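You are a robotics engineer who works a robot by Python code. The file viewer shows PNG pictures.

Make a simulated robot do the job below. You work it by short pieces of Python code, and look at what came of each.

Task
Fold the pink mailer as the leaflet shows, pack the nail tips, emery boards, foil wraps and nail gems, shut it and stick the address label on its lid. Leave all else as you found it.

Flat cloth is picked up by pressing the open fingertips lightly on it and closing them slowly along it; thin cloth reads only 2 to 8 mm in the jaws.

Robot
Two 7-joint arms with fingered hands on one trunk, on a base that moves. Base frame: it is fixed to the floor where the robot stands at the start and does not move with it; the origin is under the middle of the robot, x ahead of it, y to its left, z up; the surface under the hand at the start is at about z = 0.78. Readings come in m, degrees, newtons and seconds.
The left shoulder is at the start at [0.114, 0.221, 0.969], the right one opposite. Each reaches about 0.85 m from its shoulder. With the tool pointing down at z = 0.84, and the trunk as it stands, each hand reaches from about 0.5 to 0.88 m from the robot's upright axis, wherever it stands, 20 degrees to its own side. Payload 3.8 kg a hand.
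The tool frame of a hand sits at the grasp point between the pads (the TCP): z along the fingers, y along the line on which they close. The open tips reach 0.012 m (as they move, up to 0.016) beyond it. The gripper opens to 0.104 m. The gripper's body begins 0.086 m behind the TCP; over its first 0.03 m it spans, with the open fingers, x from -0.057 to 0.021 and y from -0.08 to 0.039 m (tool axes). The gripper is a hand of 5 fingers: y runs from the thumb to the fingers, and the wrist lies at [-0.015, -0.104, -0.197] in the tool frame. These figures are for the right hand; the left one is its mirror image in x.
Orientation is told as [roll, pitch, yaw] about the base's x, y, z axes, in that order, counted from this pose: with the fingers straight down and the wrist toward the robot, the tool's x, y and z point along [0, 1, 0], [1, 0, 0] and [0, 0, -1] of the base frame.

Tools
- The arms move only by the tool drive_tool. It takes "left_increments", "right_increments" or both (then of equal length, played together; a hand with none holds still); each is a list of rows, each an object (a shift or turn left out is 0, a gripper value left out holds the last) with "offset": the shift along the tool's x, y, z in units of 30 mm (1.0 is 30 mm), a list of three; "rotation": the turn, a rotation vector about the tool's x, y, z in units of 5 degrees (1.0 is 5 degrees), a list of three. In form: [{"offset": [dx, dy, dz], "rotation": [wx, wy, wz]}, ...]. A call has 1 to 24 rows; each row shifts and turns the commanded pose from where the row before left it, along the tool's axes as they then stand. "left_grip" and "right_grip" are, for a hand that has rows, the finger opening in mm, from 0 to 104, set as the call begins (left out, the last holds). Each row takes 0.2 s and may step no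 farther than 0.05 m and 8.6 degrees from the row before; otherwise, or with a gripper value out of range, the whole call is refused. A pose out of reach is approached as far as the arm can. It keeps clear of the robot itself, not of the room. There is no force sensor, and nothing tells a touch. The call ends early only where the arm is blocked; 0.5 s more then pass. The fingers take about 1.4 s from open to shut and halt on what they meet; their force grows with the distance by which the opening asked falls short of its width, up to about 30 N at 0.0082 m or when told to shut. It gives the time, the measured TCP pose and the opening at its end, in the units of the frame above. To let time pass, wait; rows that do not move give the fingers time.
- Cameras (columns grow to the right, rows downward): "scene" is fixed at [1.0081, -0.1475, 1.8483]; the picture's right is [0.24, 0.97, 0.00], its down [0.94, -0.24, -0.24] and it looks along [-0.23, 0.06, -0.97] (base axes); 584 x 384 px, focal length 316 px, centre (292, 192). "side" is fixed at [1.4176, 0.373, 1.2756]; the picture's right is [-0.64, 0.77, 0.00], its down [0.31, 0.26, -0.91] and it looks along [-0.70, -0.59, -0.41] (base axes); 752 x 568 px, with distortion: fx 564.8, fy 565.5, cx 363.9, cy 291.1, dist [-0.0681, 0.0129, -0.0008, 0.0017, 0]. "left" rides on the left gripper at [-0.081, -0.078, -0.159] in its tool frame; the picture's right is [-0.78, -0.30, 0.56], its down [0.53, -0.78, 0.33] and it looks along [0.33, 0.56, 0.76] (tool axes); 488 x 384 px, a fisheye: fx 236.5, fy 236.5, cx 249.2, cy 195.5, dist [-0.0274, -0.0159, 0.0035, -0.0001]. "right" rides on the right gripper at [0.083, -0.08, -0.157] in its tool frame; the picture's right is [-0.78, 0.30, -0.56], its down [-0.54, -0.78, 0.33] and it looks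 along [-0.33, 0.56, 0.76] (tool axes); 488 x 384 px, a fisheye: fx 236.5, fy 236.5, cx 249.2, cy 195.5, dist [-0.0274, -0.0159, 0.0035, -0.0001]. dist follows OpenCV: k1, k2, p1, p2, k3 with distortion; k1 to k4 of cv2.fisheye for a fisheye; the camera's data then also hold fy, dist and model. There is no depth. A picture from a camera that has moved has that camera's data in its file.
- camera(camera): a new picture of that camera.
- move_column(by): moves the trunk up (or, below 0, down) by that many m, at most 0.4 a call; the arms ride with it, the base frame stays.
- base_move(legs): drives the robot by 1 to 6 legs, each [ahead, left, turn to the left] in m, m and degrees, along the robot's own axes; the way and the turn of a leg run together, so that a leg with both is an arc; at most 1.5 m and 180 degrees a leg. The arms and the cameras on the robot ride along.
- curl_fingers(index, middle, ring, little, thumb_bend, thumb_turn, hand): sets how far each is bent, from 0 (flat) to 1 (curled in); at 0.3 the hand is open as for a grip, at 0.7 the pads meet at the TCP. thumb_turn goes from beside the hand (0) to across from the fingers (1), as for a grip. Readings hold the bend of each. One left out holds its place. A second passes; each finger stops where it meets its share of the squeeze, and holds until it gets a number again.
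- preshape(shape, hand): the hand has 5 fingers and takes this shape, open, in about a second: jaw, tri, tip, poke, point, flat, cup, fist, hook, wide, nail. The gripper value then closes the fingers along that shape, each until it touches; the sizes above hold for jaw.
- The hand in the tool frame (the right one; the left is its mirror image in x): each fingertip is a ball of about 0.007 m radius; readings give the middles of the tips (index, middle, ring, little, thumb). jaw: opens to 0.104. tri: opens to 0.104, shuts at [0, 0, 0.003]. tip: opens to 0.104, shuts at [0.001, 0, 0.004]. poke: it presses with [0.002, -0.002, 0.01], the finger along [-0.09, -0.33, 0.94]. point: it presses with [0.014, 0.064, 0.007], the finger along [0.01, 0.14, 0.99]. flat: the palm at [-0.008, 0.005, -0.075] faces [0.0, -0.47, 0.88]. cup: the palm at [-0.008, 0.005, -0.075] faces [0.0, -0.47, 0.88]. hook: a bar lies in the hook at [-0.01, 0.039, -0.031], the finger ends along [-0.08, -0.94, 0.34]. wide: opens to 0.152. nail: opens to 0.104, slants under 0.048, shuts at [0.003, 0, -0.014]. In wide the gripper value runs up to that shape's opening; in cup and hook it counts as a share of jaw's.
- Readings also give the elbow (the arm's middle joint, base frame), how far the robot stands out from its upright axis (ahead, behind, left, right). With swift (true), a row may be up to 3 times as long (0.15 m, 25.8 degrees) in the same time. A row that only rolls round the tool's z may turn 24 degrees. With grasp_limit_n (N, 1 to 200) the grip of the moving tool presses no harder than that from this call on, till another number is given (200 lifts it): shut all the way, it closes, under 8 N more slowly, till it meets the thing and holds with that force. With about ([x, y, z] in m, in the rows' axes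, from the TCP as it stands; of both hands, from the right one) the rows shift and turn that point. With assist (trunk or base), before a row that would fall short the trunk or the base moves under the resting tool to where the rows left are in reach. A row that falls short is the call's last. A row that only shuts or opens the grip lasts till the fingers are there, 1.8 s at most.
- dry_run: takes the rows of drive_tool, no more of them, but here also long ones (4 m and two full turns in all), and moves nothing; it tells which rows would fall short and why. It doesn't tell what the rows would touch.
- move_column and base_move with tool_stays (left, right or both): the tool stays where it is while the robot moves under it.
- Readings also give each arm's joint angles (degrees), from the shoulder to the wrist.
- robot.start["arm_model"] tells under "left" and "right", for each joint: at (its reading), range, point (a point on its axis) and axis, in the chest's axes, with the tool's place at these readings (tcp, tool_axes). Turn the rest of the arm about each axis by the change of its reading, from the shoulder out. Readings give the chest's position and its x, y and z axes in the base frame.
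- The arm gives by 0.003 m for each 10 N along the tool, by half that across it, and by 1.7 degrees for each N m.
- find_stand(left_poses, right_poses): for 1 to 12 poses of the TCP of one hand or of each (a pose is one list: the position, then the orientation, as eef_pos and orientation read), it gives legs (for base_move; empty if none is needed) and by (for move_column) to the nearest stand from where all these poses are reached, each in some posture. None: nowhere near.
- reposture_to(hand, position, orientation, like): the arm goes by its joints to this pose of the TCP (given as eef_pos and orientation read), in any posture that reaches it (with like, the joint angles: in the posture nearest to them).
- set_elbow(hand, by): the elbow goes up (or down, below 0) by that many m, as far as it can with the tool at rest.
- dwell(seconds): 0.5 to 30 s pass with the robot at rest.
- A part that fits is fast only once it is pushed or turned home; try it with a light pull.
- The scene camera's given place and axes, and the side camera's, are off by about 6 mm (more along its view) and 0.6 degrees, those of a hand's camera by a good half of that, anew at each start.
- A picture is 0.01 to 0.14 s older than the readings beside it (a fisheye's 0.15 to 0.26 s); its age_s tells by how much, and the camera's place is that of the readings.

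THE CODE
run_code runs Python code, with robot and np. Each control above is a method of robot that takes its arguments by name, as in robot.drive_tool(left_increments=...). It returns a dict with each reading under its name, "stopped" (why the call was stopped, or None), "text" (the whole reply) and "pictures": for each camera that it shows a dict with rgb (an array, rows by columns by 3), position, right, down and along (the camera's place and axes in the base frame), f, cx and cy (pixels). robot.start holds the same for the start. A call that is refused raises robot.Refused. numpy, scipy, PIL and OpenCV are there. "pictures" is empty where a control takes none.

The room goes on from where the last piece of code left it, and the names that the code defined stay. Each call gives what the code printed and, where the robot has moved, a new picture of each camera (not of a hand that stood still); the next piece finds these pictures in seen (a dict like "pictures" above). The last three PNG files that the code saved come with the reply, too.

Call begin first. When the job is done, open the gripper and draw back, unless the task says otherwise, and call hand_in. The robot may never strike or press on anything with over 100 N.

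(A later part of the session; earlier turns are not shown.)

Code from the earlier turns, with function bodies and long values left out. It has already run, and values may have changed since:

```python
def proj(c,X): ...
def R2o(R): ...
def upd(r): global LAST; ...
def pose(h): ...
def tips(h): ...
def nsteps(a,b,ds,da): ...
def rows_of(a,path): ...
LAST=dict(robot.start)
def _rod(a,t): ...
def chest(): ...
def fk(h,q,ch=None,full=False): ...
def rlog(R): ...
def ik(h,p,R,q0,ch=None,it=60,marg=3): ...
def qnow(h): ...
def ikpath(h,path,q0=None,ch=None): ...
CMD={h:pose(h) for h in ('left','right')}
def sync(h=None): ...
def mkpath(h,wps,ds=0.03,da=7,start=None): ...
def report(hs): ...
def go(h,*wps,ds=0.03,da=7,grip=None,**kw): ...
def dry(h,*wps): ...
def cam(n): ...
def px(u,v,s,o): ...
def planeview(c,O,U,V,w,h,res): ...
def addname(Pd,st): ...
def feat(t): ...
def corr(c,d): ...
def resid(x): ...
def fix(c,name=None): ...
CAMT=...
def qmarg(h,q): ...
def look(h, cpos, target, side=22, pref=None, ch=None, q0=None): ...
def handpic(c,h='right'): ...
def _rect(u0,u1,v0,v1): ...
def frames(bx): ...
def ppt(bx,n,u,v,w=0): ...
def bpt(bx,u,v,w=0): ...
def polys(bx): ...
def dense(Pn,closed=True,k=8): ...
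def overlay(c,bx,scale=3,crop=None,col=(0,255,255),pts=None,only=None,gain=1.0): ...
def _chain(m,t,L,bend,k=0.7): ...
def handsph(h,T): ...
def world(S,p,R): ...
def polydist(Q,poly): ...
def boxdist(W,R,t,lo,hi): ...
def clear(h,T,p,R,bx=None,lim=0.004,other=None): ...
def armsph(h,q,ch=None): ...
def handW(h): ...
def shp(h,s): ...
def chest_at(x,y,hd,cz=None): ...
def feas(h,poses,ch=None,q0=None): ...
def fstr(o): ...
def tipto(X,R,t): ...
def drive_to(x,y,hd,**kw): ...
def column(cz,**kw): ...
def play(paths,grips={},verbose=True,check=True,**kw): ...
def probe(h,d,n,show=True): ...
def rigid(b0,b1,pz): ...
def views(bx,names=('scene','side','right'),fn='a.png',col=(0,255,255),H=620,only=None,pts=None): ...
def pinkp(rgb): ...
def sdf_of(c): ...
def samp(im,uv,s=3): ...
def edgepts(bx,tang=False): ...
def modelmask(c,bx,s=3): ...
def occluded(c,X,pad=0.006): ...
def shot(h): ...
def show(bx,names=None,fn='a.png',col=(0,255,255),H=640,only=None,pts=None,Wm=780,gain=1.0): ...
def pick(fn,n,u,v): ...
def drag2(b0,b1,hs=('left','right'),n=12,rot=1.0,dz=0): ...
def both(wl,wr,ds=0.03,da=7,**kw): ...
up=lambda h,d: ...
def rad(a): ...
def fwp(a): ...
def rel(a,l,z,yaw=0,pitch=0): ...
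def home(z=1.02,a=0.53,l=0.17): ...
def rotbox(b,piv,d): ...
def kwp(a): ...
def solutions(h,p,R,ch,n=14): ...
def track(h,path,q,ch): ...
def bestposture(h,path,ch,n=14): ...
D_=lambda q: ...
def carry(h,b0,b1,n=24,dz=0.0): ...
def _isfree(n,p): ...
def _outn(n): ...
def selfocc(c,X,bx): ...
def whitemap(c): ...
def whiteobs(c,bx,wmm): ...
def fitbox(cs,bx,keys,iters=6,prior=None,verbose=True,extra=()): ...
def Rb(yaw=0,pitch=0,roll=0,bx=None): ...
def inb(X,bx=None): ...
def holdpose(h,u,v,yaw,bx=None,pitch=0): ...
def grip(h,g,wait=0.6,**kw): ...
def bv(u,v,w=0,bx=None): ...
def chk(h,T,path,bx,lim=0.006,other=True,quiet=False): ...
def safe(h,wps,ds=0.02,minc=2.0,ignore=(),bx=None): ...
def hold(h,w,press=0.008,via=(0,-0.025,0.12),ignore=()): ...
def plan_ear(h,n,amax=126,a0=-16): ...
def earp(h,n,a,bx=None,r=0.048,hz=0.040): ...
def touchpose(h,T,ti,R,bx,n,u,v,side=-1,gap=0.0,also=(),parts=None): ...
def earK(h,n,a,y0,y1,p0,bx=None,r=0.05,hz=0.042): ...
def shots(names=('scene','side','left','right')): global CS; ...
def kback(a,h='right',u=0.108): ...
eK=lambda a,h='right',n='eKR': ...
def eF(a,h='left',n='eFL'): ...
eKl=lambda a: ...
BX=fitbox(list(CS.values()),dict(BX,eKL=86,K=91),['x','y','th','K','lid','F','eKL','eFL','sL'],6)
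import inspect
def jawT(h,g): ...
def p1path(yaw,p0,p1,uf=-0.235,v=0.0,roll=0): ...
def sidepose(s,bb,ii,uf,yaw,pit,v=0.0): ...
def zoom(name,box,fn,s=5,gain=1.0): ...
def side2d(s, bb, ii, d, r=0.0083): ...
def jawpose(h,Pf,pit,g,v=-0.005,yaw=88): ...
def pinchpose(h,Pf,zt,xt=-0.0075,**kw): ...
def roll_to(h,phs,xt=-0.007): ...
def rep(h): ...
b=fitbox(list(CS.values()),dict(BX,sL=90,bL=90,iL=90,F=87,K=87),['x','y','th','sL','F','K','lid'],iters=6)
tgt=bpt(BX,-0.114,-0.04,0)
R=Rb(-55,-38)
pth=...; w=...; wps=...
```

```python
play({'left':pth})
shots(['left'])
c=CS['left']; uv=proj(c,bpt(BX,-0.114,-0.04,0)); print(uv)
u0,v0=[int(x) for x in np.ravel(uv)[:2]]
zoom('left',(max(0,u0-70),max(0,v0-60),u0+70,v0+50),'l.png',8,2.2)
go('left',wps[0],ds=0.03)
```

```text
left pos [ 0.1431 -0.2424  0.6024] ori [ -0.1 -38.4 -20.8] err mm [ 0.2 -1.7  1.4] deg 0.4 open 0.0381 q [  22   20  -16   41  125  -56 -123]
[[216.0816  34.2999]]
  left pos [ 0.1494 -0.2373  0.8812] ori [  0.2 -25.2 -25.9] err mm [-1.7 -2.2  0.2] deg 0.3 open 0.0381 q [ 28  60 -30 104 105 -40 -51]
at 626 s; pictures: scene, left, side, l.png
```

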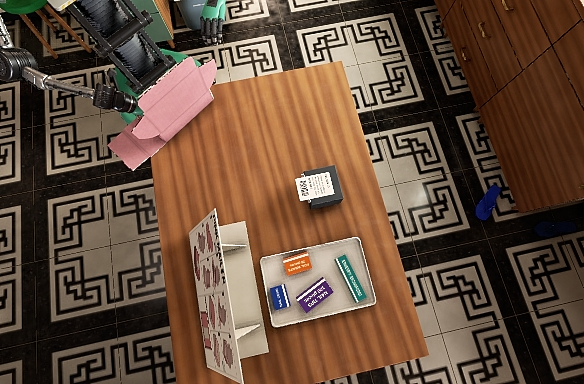

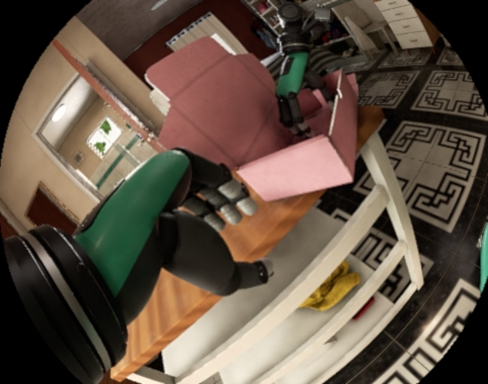

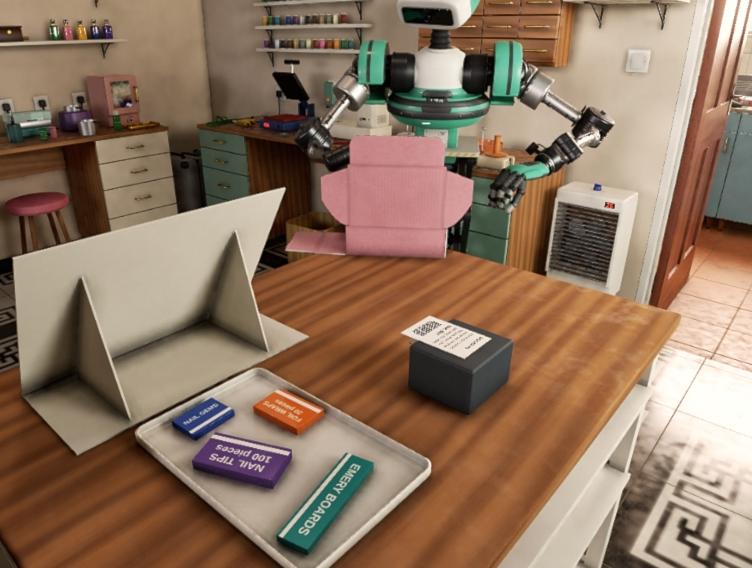

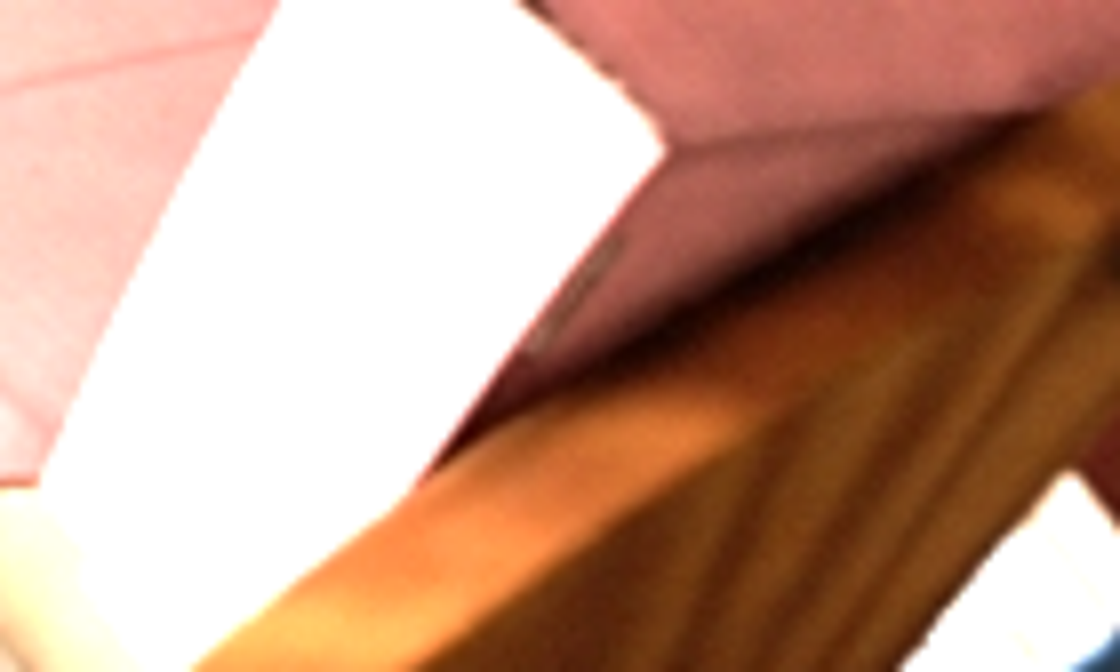

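```python
go('right',up('right',0.02),ds=0.006)
R0=CMD['right'][1]
safe('right',[(CMD['right'][0]+bv(0,-0.01,0.10),R0),(bpt(BX,0.16,-0.04,0.13),Rb(50,-10)),(bpt(BX,0.26,-0.03,0.11),Rb(45,-15))],ds=0.025)
grip('left',68,wait=0.6)
w=holdpose('left',-0.052,0.0,-55)
safe('left',[(bpt(BX,-0.16,-0.04,0.14),Rb(-55,-10)),(w[0]+bv(0,-0.02,0.115),w[1])],ds=0.025)
ch=chest_at(-0.078,-0.827,36.8,1.17)
print(fstr(feas('left',[CMD['left'],w],ch=ch,q0=np.radians(LAST['left_joint angles']))))
print(fstr(feas('right',[CMD['right']],ch=ch,q0=np.radians(LAST['right_joint angles']))))
```

```text
right pos [ 0.3625 -0.4769  0.8043] ori [ 0.  -0.7 89.9] err mm [-0.5  0.2 -0. ] deg 0.3 open 0.0662 q [ 47  34 -42  82  68 -64 -34]
right 23 clear {} ik 0.0000 marg 8
  right pos [ 0.4493 -0.6606  0.8905] ori [-14.7  -0.7 169.1] err mm [-2.  -0.8 -0.5] deg 89.8 open 0.0662 q [  76   38  -54   40   98 -112 -139]
left opening 0.0695 [[-0.006, 0.041, 0.004], [0.0109, 0.0407, 0.0044], [0.0273, 0.0411, -0.0001], [0.0429, 0.0425, -0.0135], [0.0001, -0.0417, 0.0037]]
left 19 clear {} ik 0.0000 marg 4
  left pos [ 0.2843 -0.3968  0.9091] ori [ 0.3 -1.2 68.6] err mm [-0.2 -0.8  0.6] deg 89.5 open 0.0695 q [  58   -2  -54   83    1 -114   82]
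err 0.000 marg 10 q [  60   30  -57  104   21 -105   80] [ 57  28 -68  90  18 -89  87]
err 0.000 marg 23 q [  70   43  -62   73  109  -92 -110] [  70   43  -62   73  109  -92 -110]
at 639 s; pictures: scene, right, left, side
```

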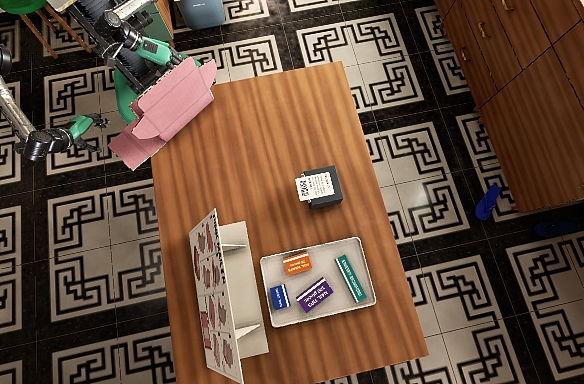

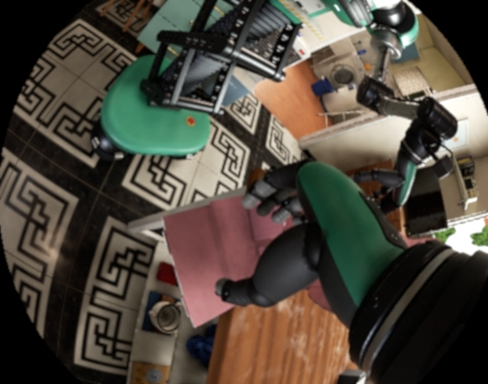

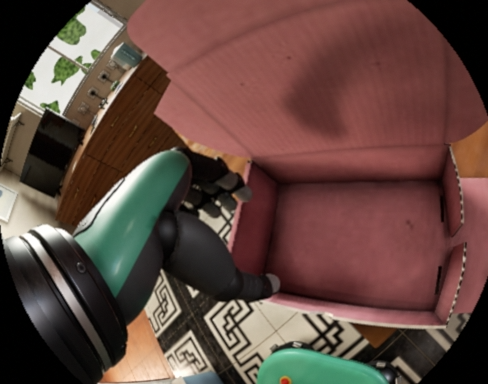

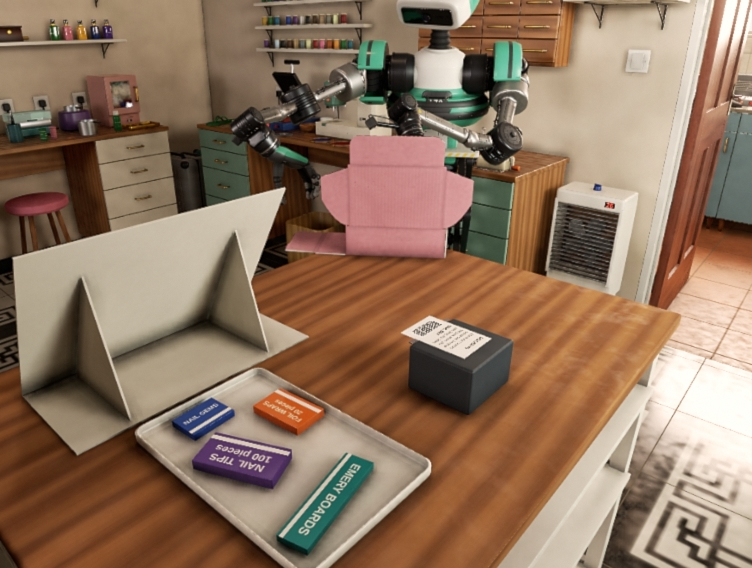

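```python
R0=np.array([[0,1,0],[1,0,0],[0,0,-1.]])
import types,dis
G=globals(); used={}
def gl(code):
    s=set(i.argval for i in dis.get_instructions(code) if i.opname=='LOAD_GLOBAL')
    for k in code.co_consts:
        if isinstance(k,types.CodeType): s|=gl(k)
    return s
for n,f in list(G.items()):
    if isinstance(f,types.FunctionType) and f.__globals__ is G:
        for nm in gl(f.__code__):
            if nm in G and not isinstance(G[nm],(types.FunctionType,types.ModuleType,type)): used.setdefault(nm,[]).append(n)
print({k:v[:4] for k,v in used.items()})
for h in ('left','right'):
    p_,R_=pose(h); print(h,np.round(p_,3),np.round(R2o(R_),1),np.round(R2o(CMD[h][1]),1),LAST[h+'_orientation'])
```

```text
{'R0': ['o2R', 'R2o'], 'LAST': ['upd', 'pose', 'tips', 'chest'], 'AMn': ['fk', 'ik', 'qmarg', 'solutions'], 'CMD': ['sync', 'mkpath', 'report', 'dry'], 'robot': ['dry', 'cam', 'drive_to', 'column'], 'names': ['resid'], 'ALL': ['resid'], 'byc': ['resid'], 'cn': ['resid'], 'DC': ['fix'], 'CAMT': ['look'], 'BX': ['Rb', 'fwp', 'kwp', 'inb'], 'PAN': ['frames', 'polys', 'clear', 'edgepts'], 'MCP': ['handsph'], 'LNK': ['handsph'], 'OBST': ['clear', 'occluded'], 'SH': ['shp'], 'QN': ['feas'], 'ES': ['edgepts', '_outn'], 'CS': ['shots', 'show', 'pick', 'zoom'], 'VM': ['show', 'pick'], 'TR_': ['fwp'], 'TL_': ['kwp'], 'rng': ['solutions'], 'EN': ['selfocc'], 'FREE': ['whiteobs'], 'ON': ['whiteobs'], 'TP': ['kback', 'earp', 'earK', 'eF'], 'Rr': ['kback'], 'TLf': ['p1path', 'sidepose']}
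left [ 0.284 -0.397  0.909] [ 0.3 -1.2 68.6] [ 0.  -1.  68.8] [0.3, -1.2, 68.6]
right [ 0.45  -0.661  0.89 ] [-14.7  -0.7 169.2] [-15.   -0.8 169. ] [-14.7, -0.7, 169.2]
at 639 s; pictures: none, as the robot has not moved
```

```python
w=holdpose('left',-0.052,0.0,-55)
safe('left',[(w[0]+bv(0,-0.02,0.115),w[1])],ds=0.025)
safe('right',[(bpt(BX,0.26,-0.03,0.11),Rb(45,-15))],ds=0.025)
ch=chest_at(-0.078,-0.827,36.8,1.17)
print(fstr(feas('left',[CMD['left'],w],ch=ch,q0=np.radians(LAST['left_joint angles']))))
print(fstr(feas('right',[CMD['right']],ch=ch,q0=np.radians(LAST['right_joint angles']))))
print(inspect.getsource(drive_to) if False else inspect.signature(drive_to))
```

```text
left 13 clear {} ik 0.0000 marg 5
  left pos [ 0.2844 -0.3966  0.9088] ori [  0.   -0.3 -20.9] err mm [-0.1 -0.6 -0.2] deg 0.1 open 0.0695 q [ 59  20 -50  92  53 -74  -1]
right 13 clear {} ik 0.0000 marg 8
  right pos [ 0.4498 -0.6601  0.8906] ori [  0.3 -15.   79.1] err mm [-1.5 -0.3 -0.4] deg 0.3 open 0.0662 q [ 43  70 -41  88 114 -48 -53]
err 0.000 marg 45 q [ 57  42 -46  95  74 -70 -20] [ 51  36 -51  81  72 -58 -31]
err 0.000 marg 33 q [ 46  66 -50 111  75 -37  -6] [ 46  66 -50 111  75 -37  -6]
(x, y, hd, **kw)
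at 645 s; pictures: scene, right, left, side
```

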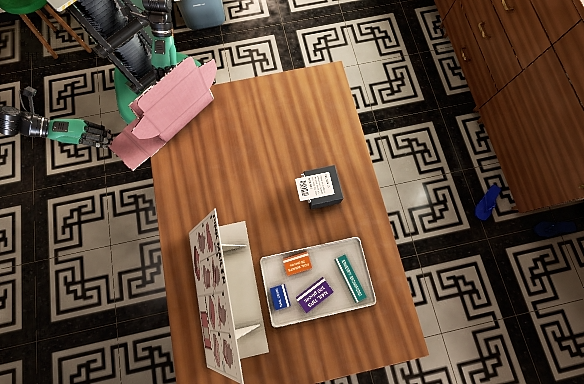

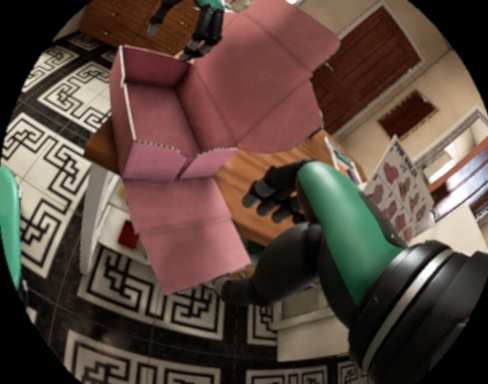

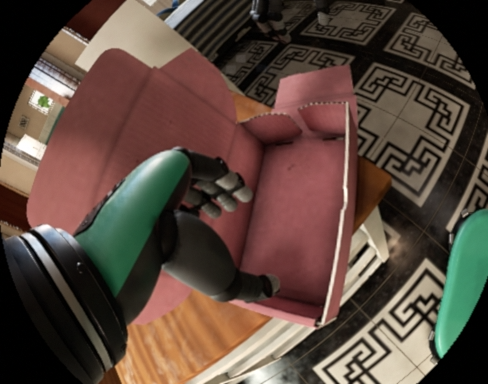

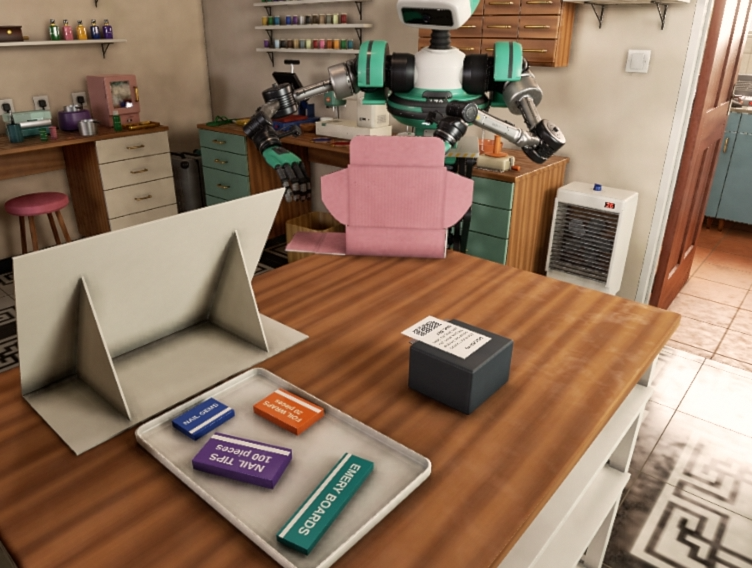

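```python
drive_to(-0.078,-0.827,36.8,tool_stays='both')
sync()
print(LAST['robot x, y, heading'],LAST['chest position'],LAST['left_joint angles'],LAST['right_joint angles'])
shots(['scene','side','left','right'])
b=fitbox(list(CS.values()),dict(BX,eKR=85),['x','y','th','F','K','lid','eFR','eKR','sR'],iters=8)
show(b,['left','right'],'s.png')
```

```text
base [-0.0784, -0.8292, 36.3] None
[-0.0784, -0.8292, 36.3] [-0.0743, -0.826, 1.1687] [52.5, 39.0, -38.7, 95.4, 70.3, -74.5, -21.4] [47.4, 65.2, -51.2, 110.8, 74.8, -37.3, -6.2]
fit x=0.3314 y=-0.4284 th=-55.6(0) F=87.2(0) K=86.7(1) lid=-1.4(1) eFR=84.5(2) eKR=84.9(1) sR=1.3(1) | n [187, 223, 197, 222] [0, 0, 35, 40] med 1.19
at 651 s; pictures: scene, side, s.png
```

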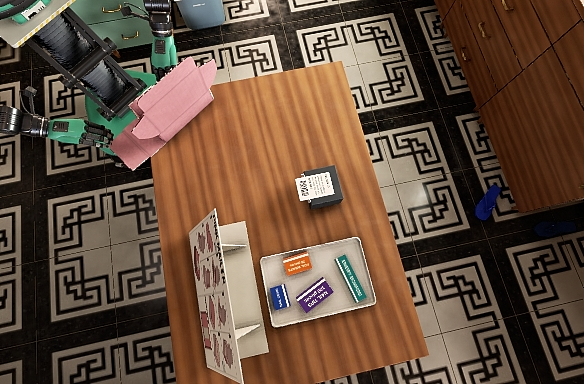

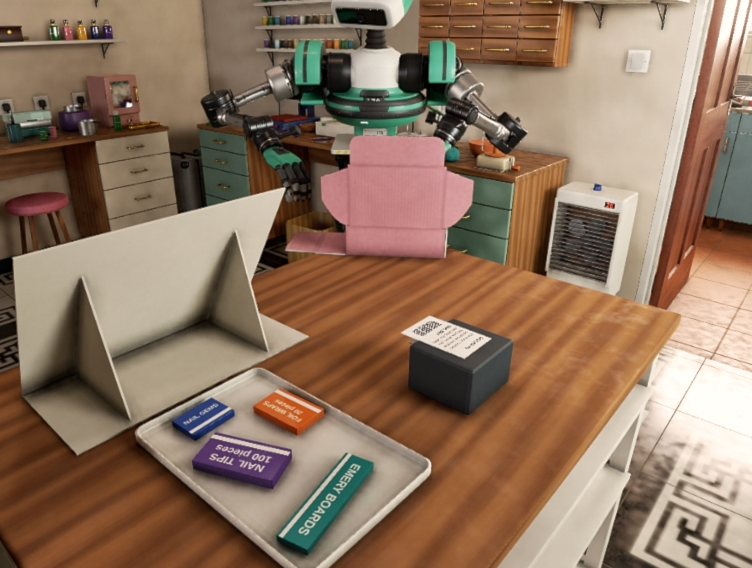

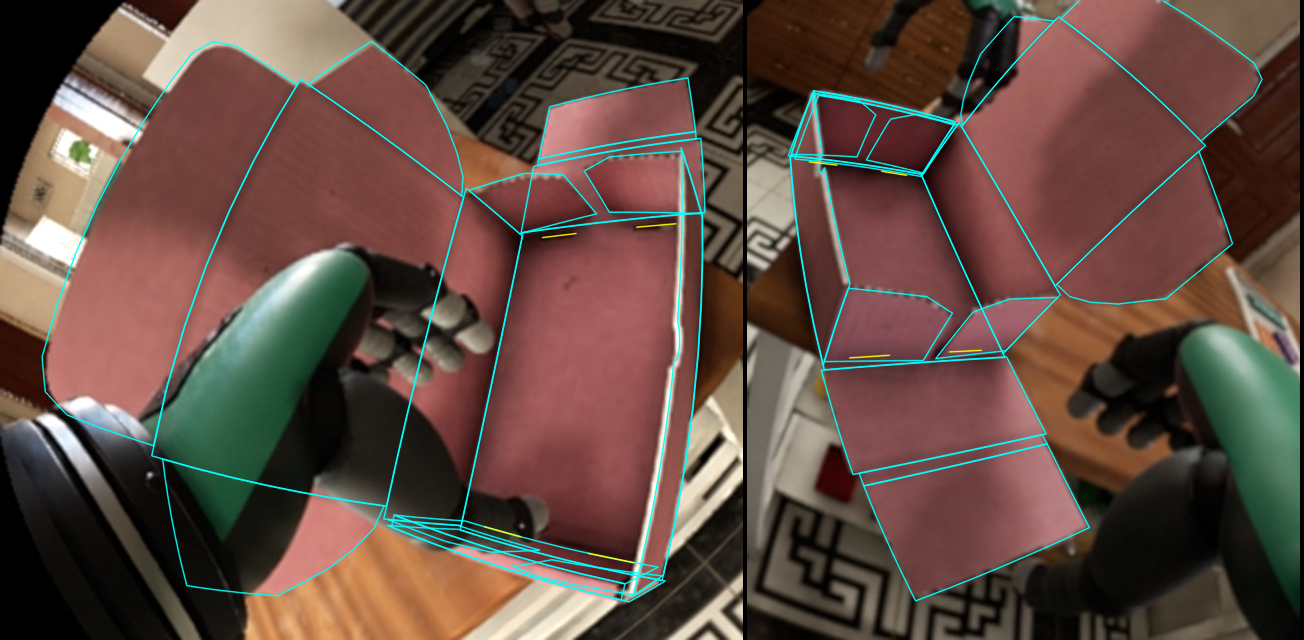

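```python
BX.update({k:b[k] for k in ('x','y','th','F','K','lid','eFR','eKR','sR')})
w=holdpose('left',-0.052,-0.002,-55)
safe('left',[(w[0]+bv(0,-0.005,0.07),w[1]),(w[0]+[0,0,0.008],w[1])],ds=0.015)
go('left',(w[0]-[0,0,0.009],w[1]),ds=0.006)
upd(robot.preshape(shape='flat',hand='right')); upd(robot.dwell(seconds=1.0))
TRf=np.array(LAST['right_fingertips']); print(TRf)
def sideposeR(s,bb,ii,uf,yaw,pit,v=0.0):
    m=dict(BX,sR=s,bR=bb,iR=ii)
    return touchpose('right',TRf,1,Rb(yaw,pit),m,'iR',uf,v,side=-1,also=('sR','bR')),m
PR=[sideposeR(s,5*np.clip(s/30,0,1),0,0.235,65,-35+15*np.clip(s/88,0,1)) for s in (-8,0,15,30,45,64)]
Rr_=PR[0][0][1]
safe('right',[tipto(bpt(BX,0.33,-0.02,0.07),Rr_,TRf[1]),tipto(bpt(BX,0.32,-0.02,-0.028),Rr_,TRf[1]),PR[0][0]],ds=0.025)
chk('right',TRf,[q[0] for q in PR],[q[1] for q in PR],0.012)
shots(['scene','side','left','right'])
b=fitbox(list(CS.values()),BX,['x','y','th'],iters=5)
show(b,['left','right'],'s.png')
```

```text
left 9 clear {} ik 0.0000 marg 43
  left pos [ 0.2999 -0.3864  0.8008] ori [  0.   -0.3 -20.7] err mm [-0.5  0.2 -1.2] deg 0.1 open 0.0695 q [ 47  34 -42  83  67 -64 -32]
  left pos [ 0.301  -0.3876  0.7956] ori [  0.2  -0.5 -20.5] err mm [ 0.6 -1.  10.6] deg 0.3 open 0.0692 q [ 46  33 -42  81  67 -62 -32]
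[[ 0.0113  0.0938 -0.0208]
 [-0.0103  0.1057 -0.0196]
 [-0.0329  0.0973 -0.0239]
 [-0.0536  0.0736 -0.0338]
 [ 0.0422  0.0562 -0.0468]]
right 16 clear {} ik 0.0000 marg 36
  right pos [ 0.4646 -0.6945  0.6699] ori [ -0.4 -35.1  99.5] err mm [ 0.4  0.8 -0.3] deg 0.4 open 0.0001 q [  29   35  -34   52  133  -58 -112]
right 6 clear {'iR': ('ring2', 0.0, 0)} ik 0.0000 marg 46
fit x=0.3315 y=-0.4287 th=-55.7(0) | n [198, 224, 153, 275] [0, 0, 31, 12] med 1.36
at 661 s; pictures: scene, right, left, side, s.png
```

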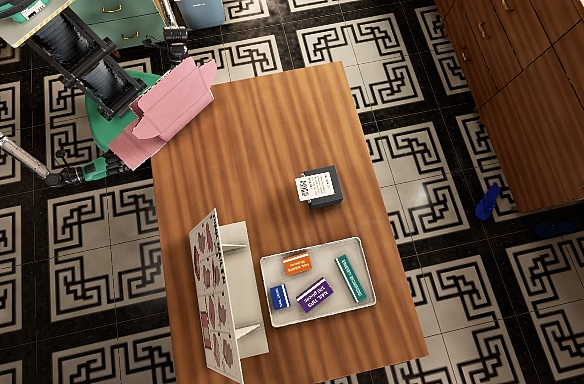

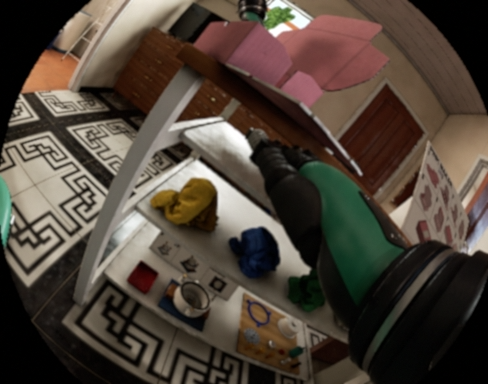

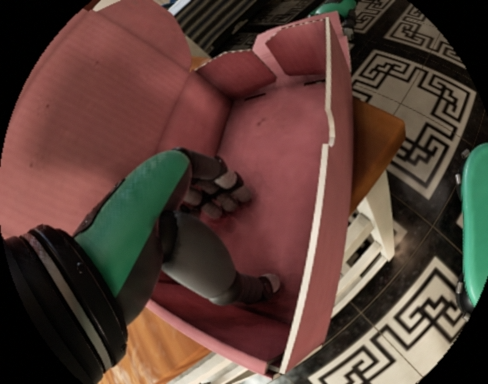

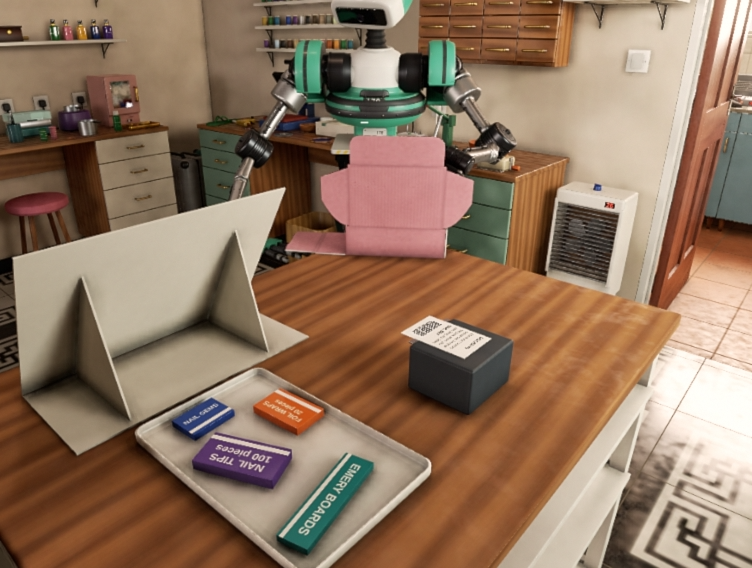

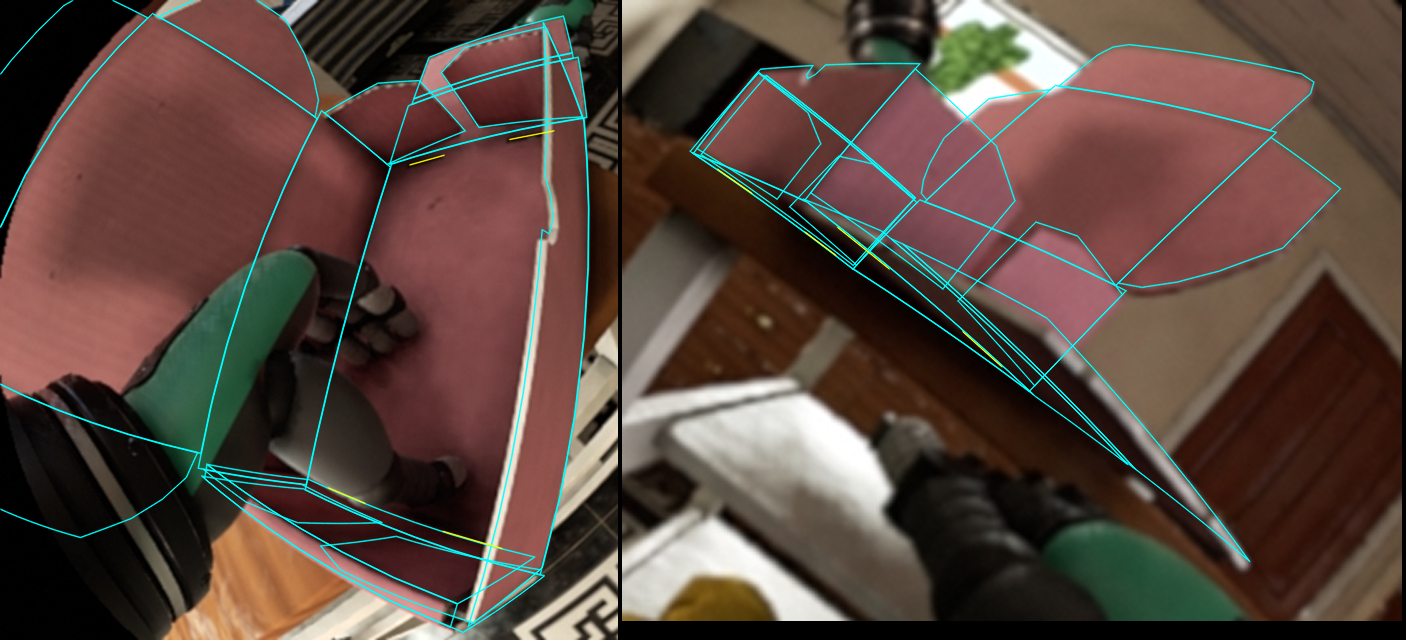

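```python
QR=[sideposeR(78,6,1,0.24,68,-22),sideposeR(89,8,1,0.245,70,-18),sideposeR(90,33,0,0.25,70,-15)]
go('right',*[q[0] for q in PR[1:]],ds=0.012)
go('right',*[q[0] for q in QR],ds=0.008)
shots(['scene','side','left','right'])
b=fitbox(list(CS.values()),QR[-1][1],['x','y','th','sR','bR','F','K'],iters=6)
show(b,['left','right'],'s.png',only=['sR','bR','iR','F','K','base'])
```

```text
right pos [ 0.4354 -0.6623  0.8192] ori [  0.1 -24.   99.1] err mm [ 0.5  0.1 -0.9] deg 0.3 open 0.0001 q [ 37  58 -47  94 116 -39 -66]
  right pos [ 0.4024 -0.6049  0.8576] ori [ -0.1 -15.1 104. ] err mm [ 1.4  1.1 -0.4] deg 0.4 open 0.0001 q [ 54  51 -58  97  97 -46 -43]
fit x=0.3324 y=-0.4282 th=-55.5(0) sR=86.7(1) bR=38.1(2) F=86.8(0) K=87.0(0) | n [173, 176, 123, 191] [0, 0, 34, 31] med 1.07
at 668 s; pictures: scene, right, side, s.png
```

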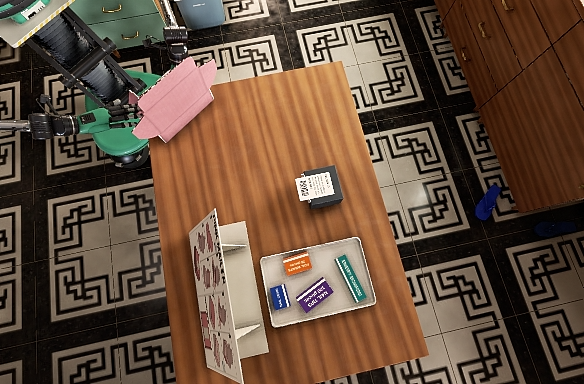

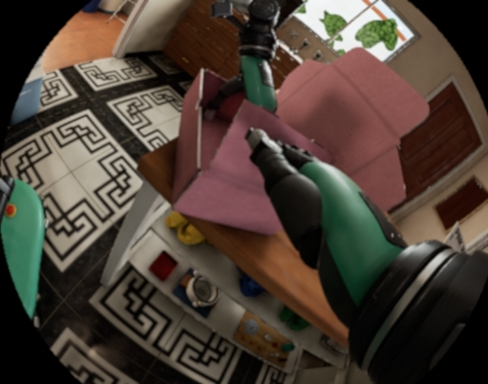

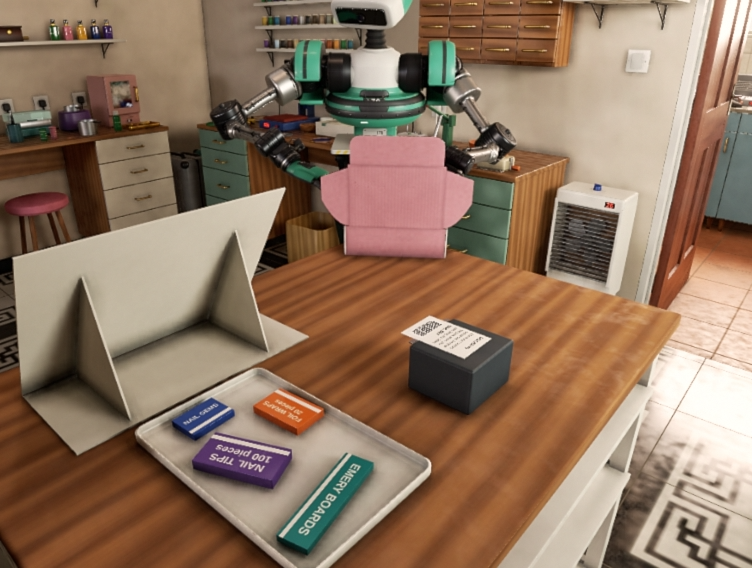

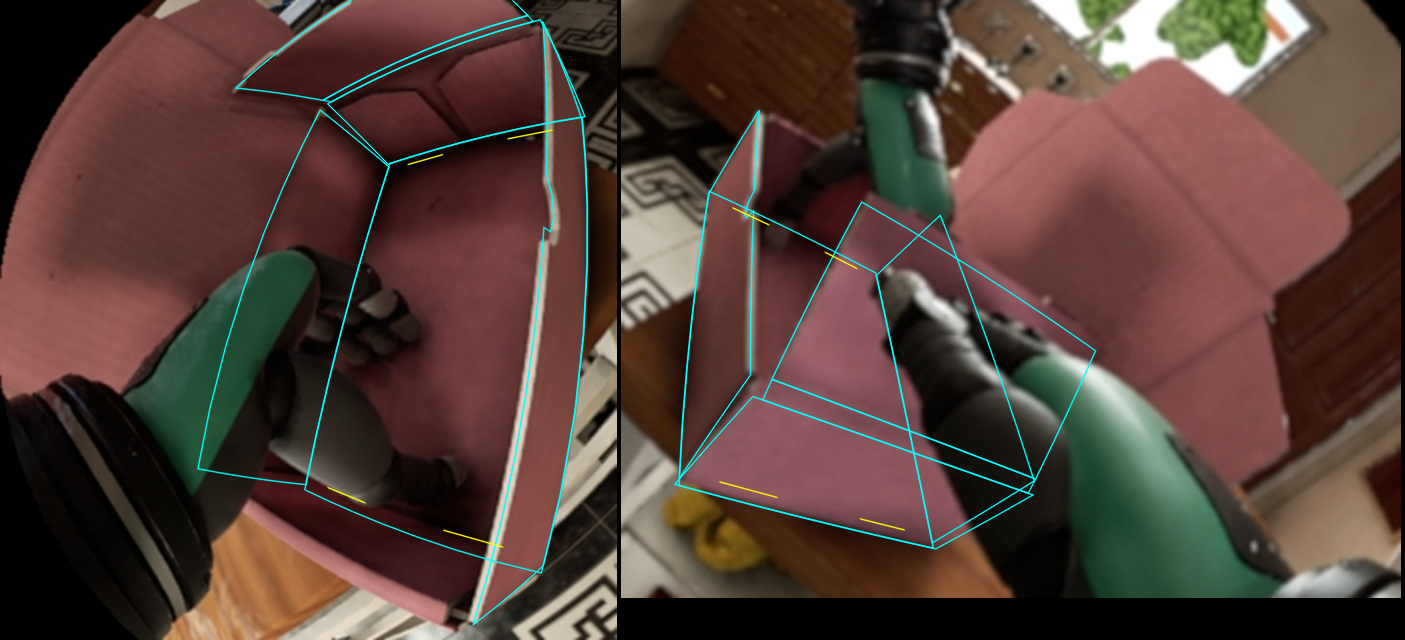

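```python
QR2=[sideposeR(90,52,0,0.252,70,-12),sideposeR(90,72,0,0.254,70,-8),sideposeR(90,91,0,0.254,70,-5)]
chk('right',TRf,[q[0] for q in QR2],[q[1] for q in QR2],0.015)
go('right',*[q[0] for q in QR2],ds=0.008)
shots(['left','right']); show(dict(BX,sR=90,bR=90,iR=0),['left','right'],'s0.png',only=['sR','bR','iR','F','K','base'])
upd(robot.dwell(seconds=1.5))
Rq=Rb(70,-18)
go('right',QR2[1][0],QR2[0][0],QR[2][0],tipto(bpt(BX,0.15,0,0.135),Rq,TRf[1]),tipto(bpt(BX,0.25,-0.01,0.14),Rq,TRf[1]),ds=0.015)
upd(robot.preshape(shape='jaw',hand='right')); grip('right',58,wait=1.0)
shots(['scene','side','left','right'])
b=fitbox(list(CS.values()),dict(BX,sR=66,bR=54,iR=0),['x','y','th','sR','bR','F','K'],iters=8)
show(b,['left','right'],'s.png',only=['sR','bR','iR','F','K','base'])
```

```text
right 3 clear {'iR': ('middle3', 0.0, 0), 'bR': ('little3', 11.4, 2)} ik 0.0000 marg 47
  right pos [ 0.3834 -0.5817  0.8326] ori [  0.3  -5.4 104. ] err mm [1.3 0.7 1.4] deg 0.6 open 0.0001 q [ 59  44 -65  94  84 -51 -30]
  right pos [ 0.4785 -0.7335  0.8697] ori [ -0.3 -18.2 104.3] err mm [0.7 1.  0. ] deg 0.4 open 0.0001 q [ 44  67 -46  92 122 -54 -70]
right opening 0.0583 [[0.0062, 0.0359, 0.0045], [-0.0116, 0.0359, 0.0026], [-0.0268, 0.0377, -0.0001], [-0.0427, 0.0382, -0.0129], [-0.0009, -0.0369, 0.0032]]
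fit x=0.3321 y=-0.4284 th=-55.5(0) sR=63.2(1) bR=56.1(1) F=86.9(0) K=86.3(0) | n [187, 205, 127, 213] [0, 0, 34, 21] med 1.14
at 679 s; pictures: scene, right, side, s0.png, s.png
```

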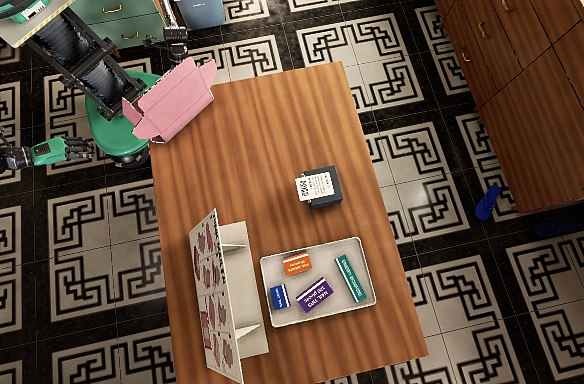

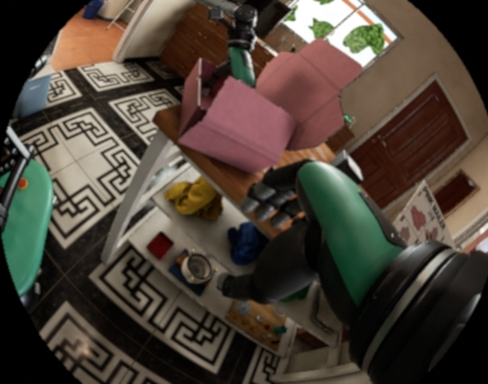

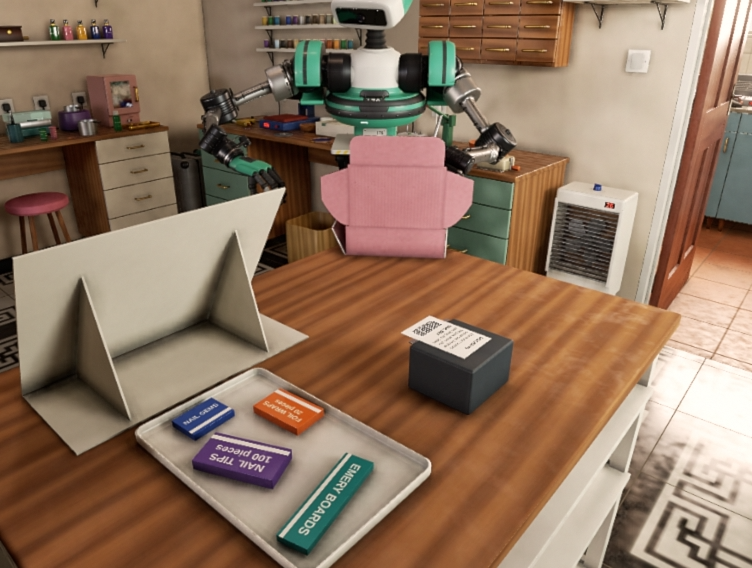

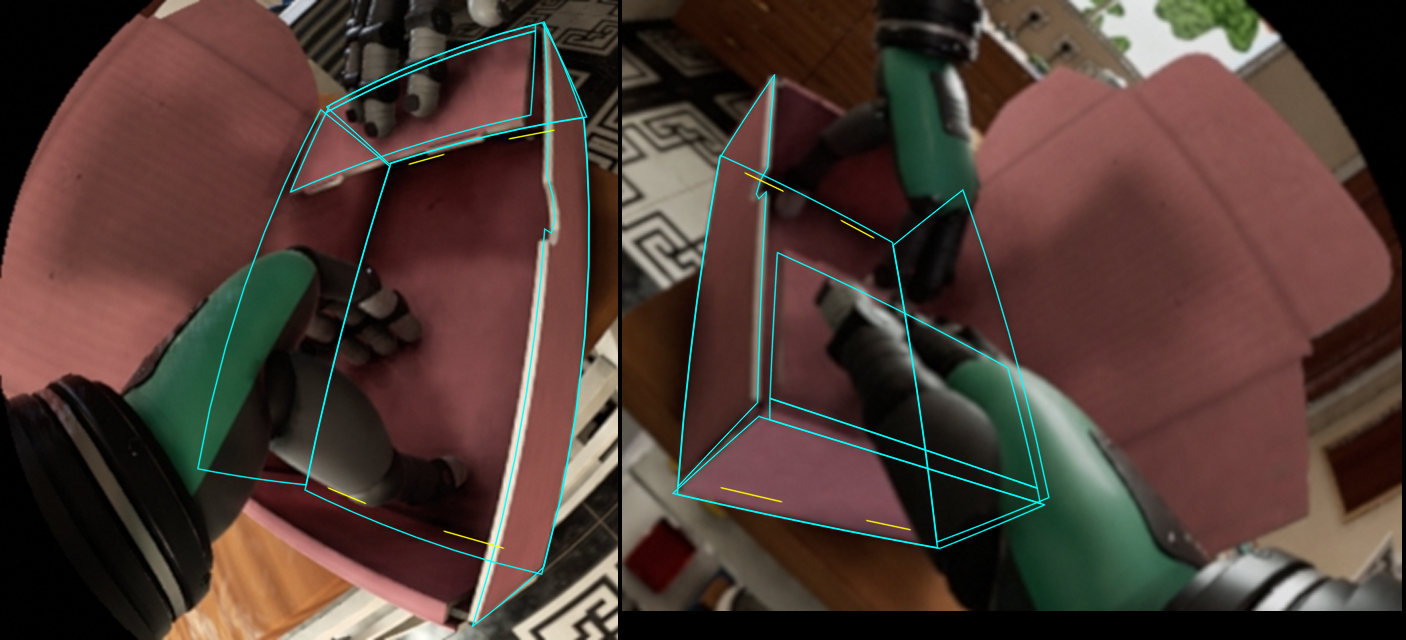

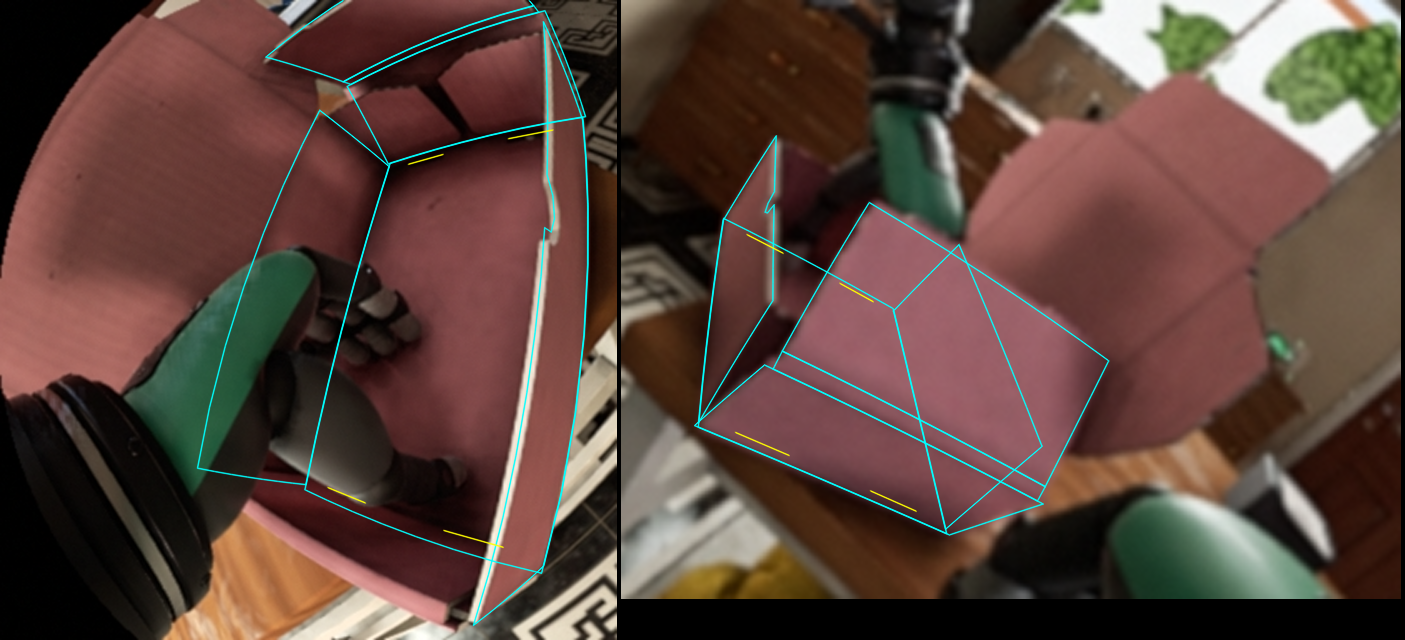

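```python
BX.update(x=0.332,y=-0.4284,th=-55.5,F=86.9,K=86.5,sR=63,bR=56,iR=0)
TJ=np.array(LAST['right_fingertips'])
st=[(63,56,0),(77,58,0),(88,62,0),(91,75,0),(91,88,0)]
W=[jawpose('right',side2d(*a,0.05),p,58) for a,p in zip(st,(-35,-33,-30,-27,-25))]
pre=jawpose('right',side2d(63,56,0,0.05,0.03),-35,58)
safe('right',[pre],ds=0.02)
chk('right',TJ,W,[dict(BX,sR=a[0],bR=a[1],iR=a[2]) for a in st],0.01)
go('right',*W,ds=0.008)
roll_to('right',(15,28,40,50,59),xt=-0.0075)
shots(['scene','side','left','right'])
show(dict(BX,sR=91,bR=89,iR=59),['left','right'],'s.png',only=['sR','bR','iR','F','K'])
zoom('left',(160,0,360,130),'l.png',6,1.5)
```

```text
right 8 clear {} ik 0.0000 marg 37
  right pos [ 0.432  -0.5833  0.8924] ori [  0.  -35.  122.4] err mm [ 0.8  0.3 -0.9] deg 0.1 open 0.0583 q [ 55  38 -47  68 126 -69 -83]
right 5 clear {'iR': ('index3', -0.6, 0), 'sR': ('thumb3', -0.3, 4), 'bR': ('thumb3', 6.6, 3), 'eFR': ('thumb3', -4.4, 4), 'eKR': ('thumb3', 6.7, 4)} ik 0.0000 marg 44
  right pos [ 0.3824 -0.5109  0.8515] ori [  0.  -25.3 122.5] err mm [0.7 0.7 0.6] deg 0.3 open 0.0584 q [ 60  28 -57  67 114 -60 -75]
  right pos [ 0.3828 -0.5123  0.843 ] ori [ -0.1 -15.7 122.5] err mm [ 1.  -0.5  0.1] deg 0.3 open 0.0483 q [ 64  28 -63  68 106 -60 -66]
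15 g cmd 54.3 read 0.0483 [[0.068, -0.0114, 0.0672], [0.0674, 0.0061, 0.0672], [0.1269, -0.0065, 0.0506]]
  right pos [ 0.3825 -0.5119  0.837 ] ori [ -0.2 -10.  122.4] err mm [-0.1  0.9  0.6] deg 0.3 open 0.0484 q [ 67  27 -66  68 102 -60 -62]
28 g cmd 49.1 read 0.0484 [[0.0668, -0.0097, 0.0584], [0.0663, 0.0067, 0.058], [0.1285, -0.0072, 0.0482]]
  right pos [ 0.3845 -0.5144  0.8333] ori [ -0.1  -5.3 122.5] err mm [0.6 0.  2.5] deg 0.1 open 0.0434 q [ 69  26 -68  68  98 -62 -58]
40 g cmd 43.2 read 0.0434 [[0.0715, -0.0102, 0.051], [0.0711, 0.0069, 0.0518], [0.1272, -0.006, 0.0464]]
  right pos [ 0.3853 -0.5158  0.8292] ori [ -0.3  -1.6 122.5] err mm [0.  0.5 2.5] deg 0.3 open 0.0399 q [ 71  25 -72  68  97 -62 -56]
50 g cmd 37.6 read 0.0399 [[0.0766, -0.0105, 0.0449], [0.075, 0.0061, 0.0458], [0.1269, -0.0065, 0.0462]]
  right pos [ 0.3884 -0.5205  0.8258] ori [  0.    1.9 122.4] err mm [ 1.6 -2.1  2.3] deg 0.3 open 0.0316 q [ 73  24 -74  67  95 -63 -53]
59 g cmd 32.1 read 0.0316 [[0.088, -0.0105, 0.0408], [0.0861, 0.0063, 0.0412], [0.1264, -0.0063, 0.0436]]
at 689 s; pictures: scene, right, side, s.png, l.png
```

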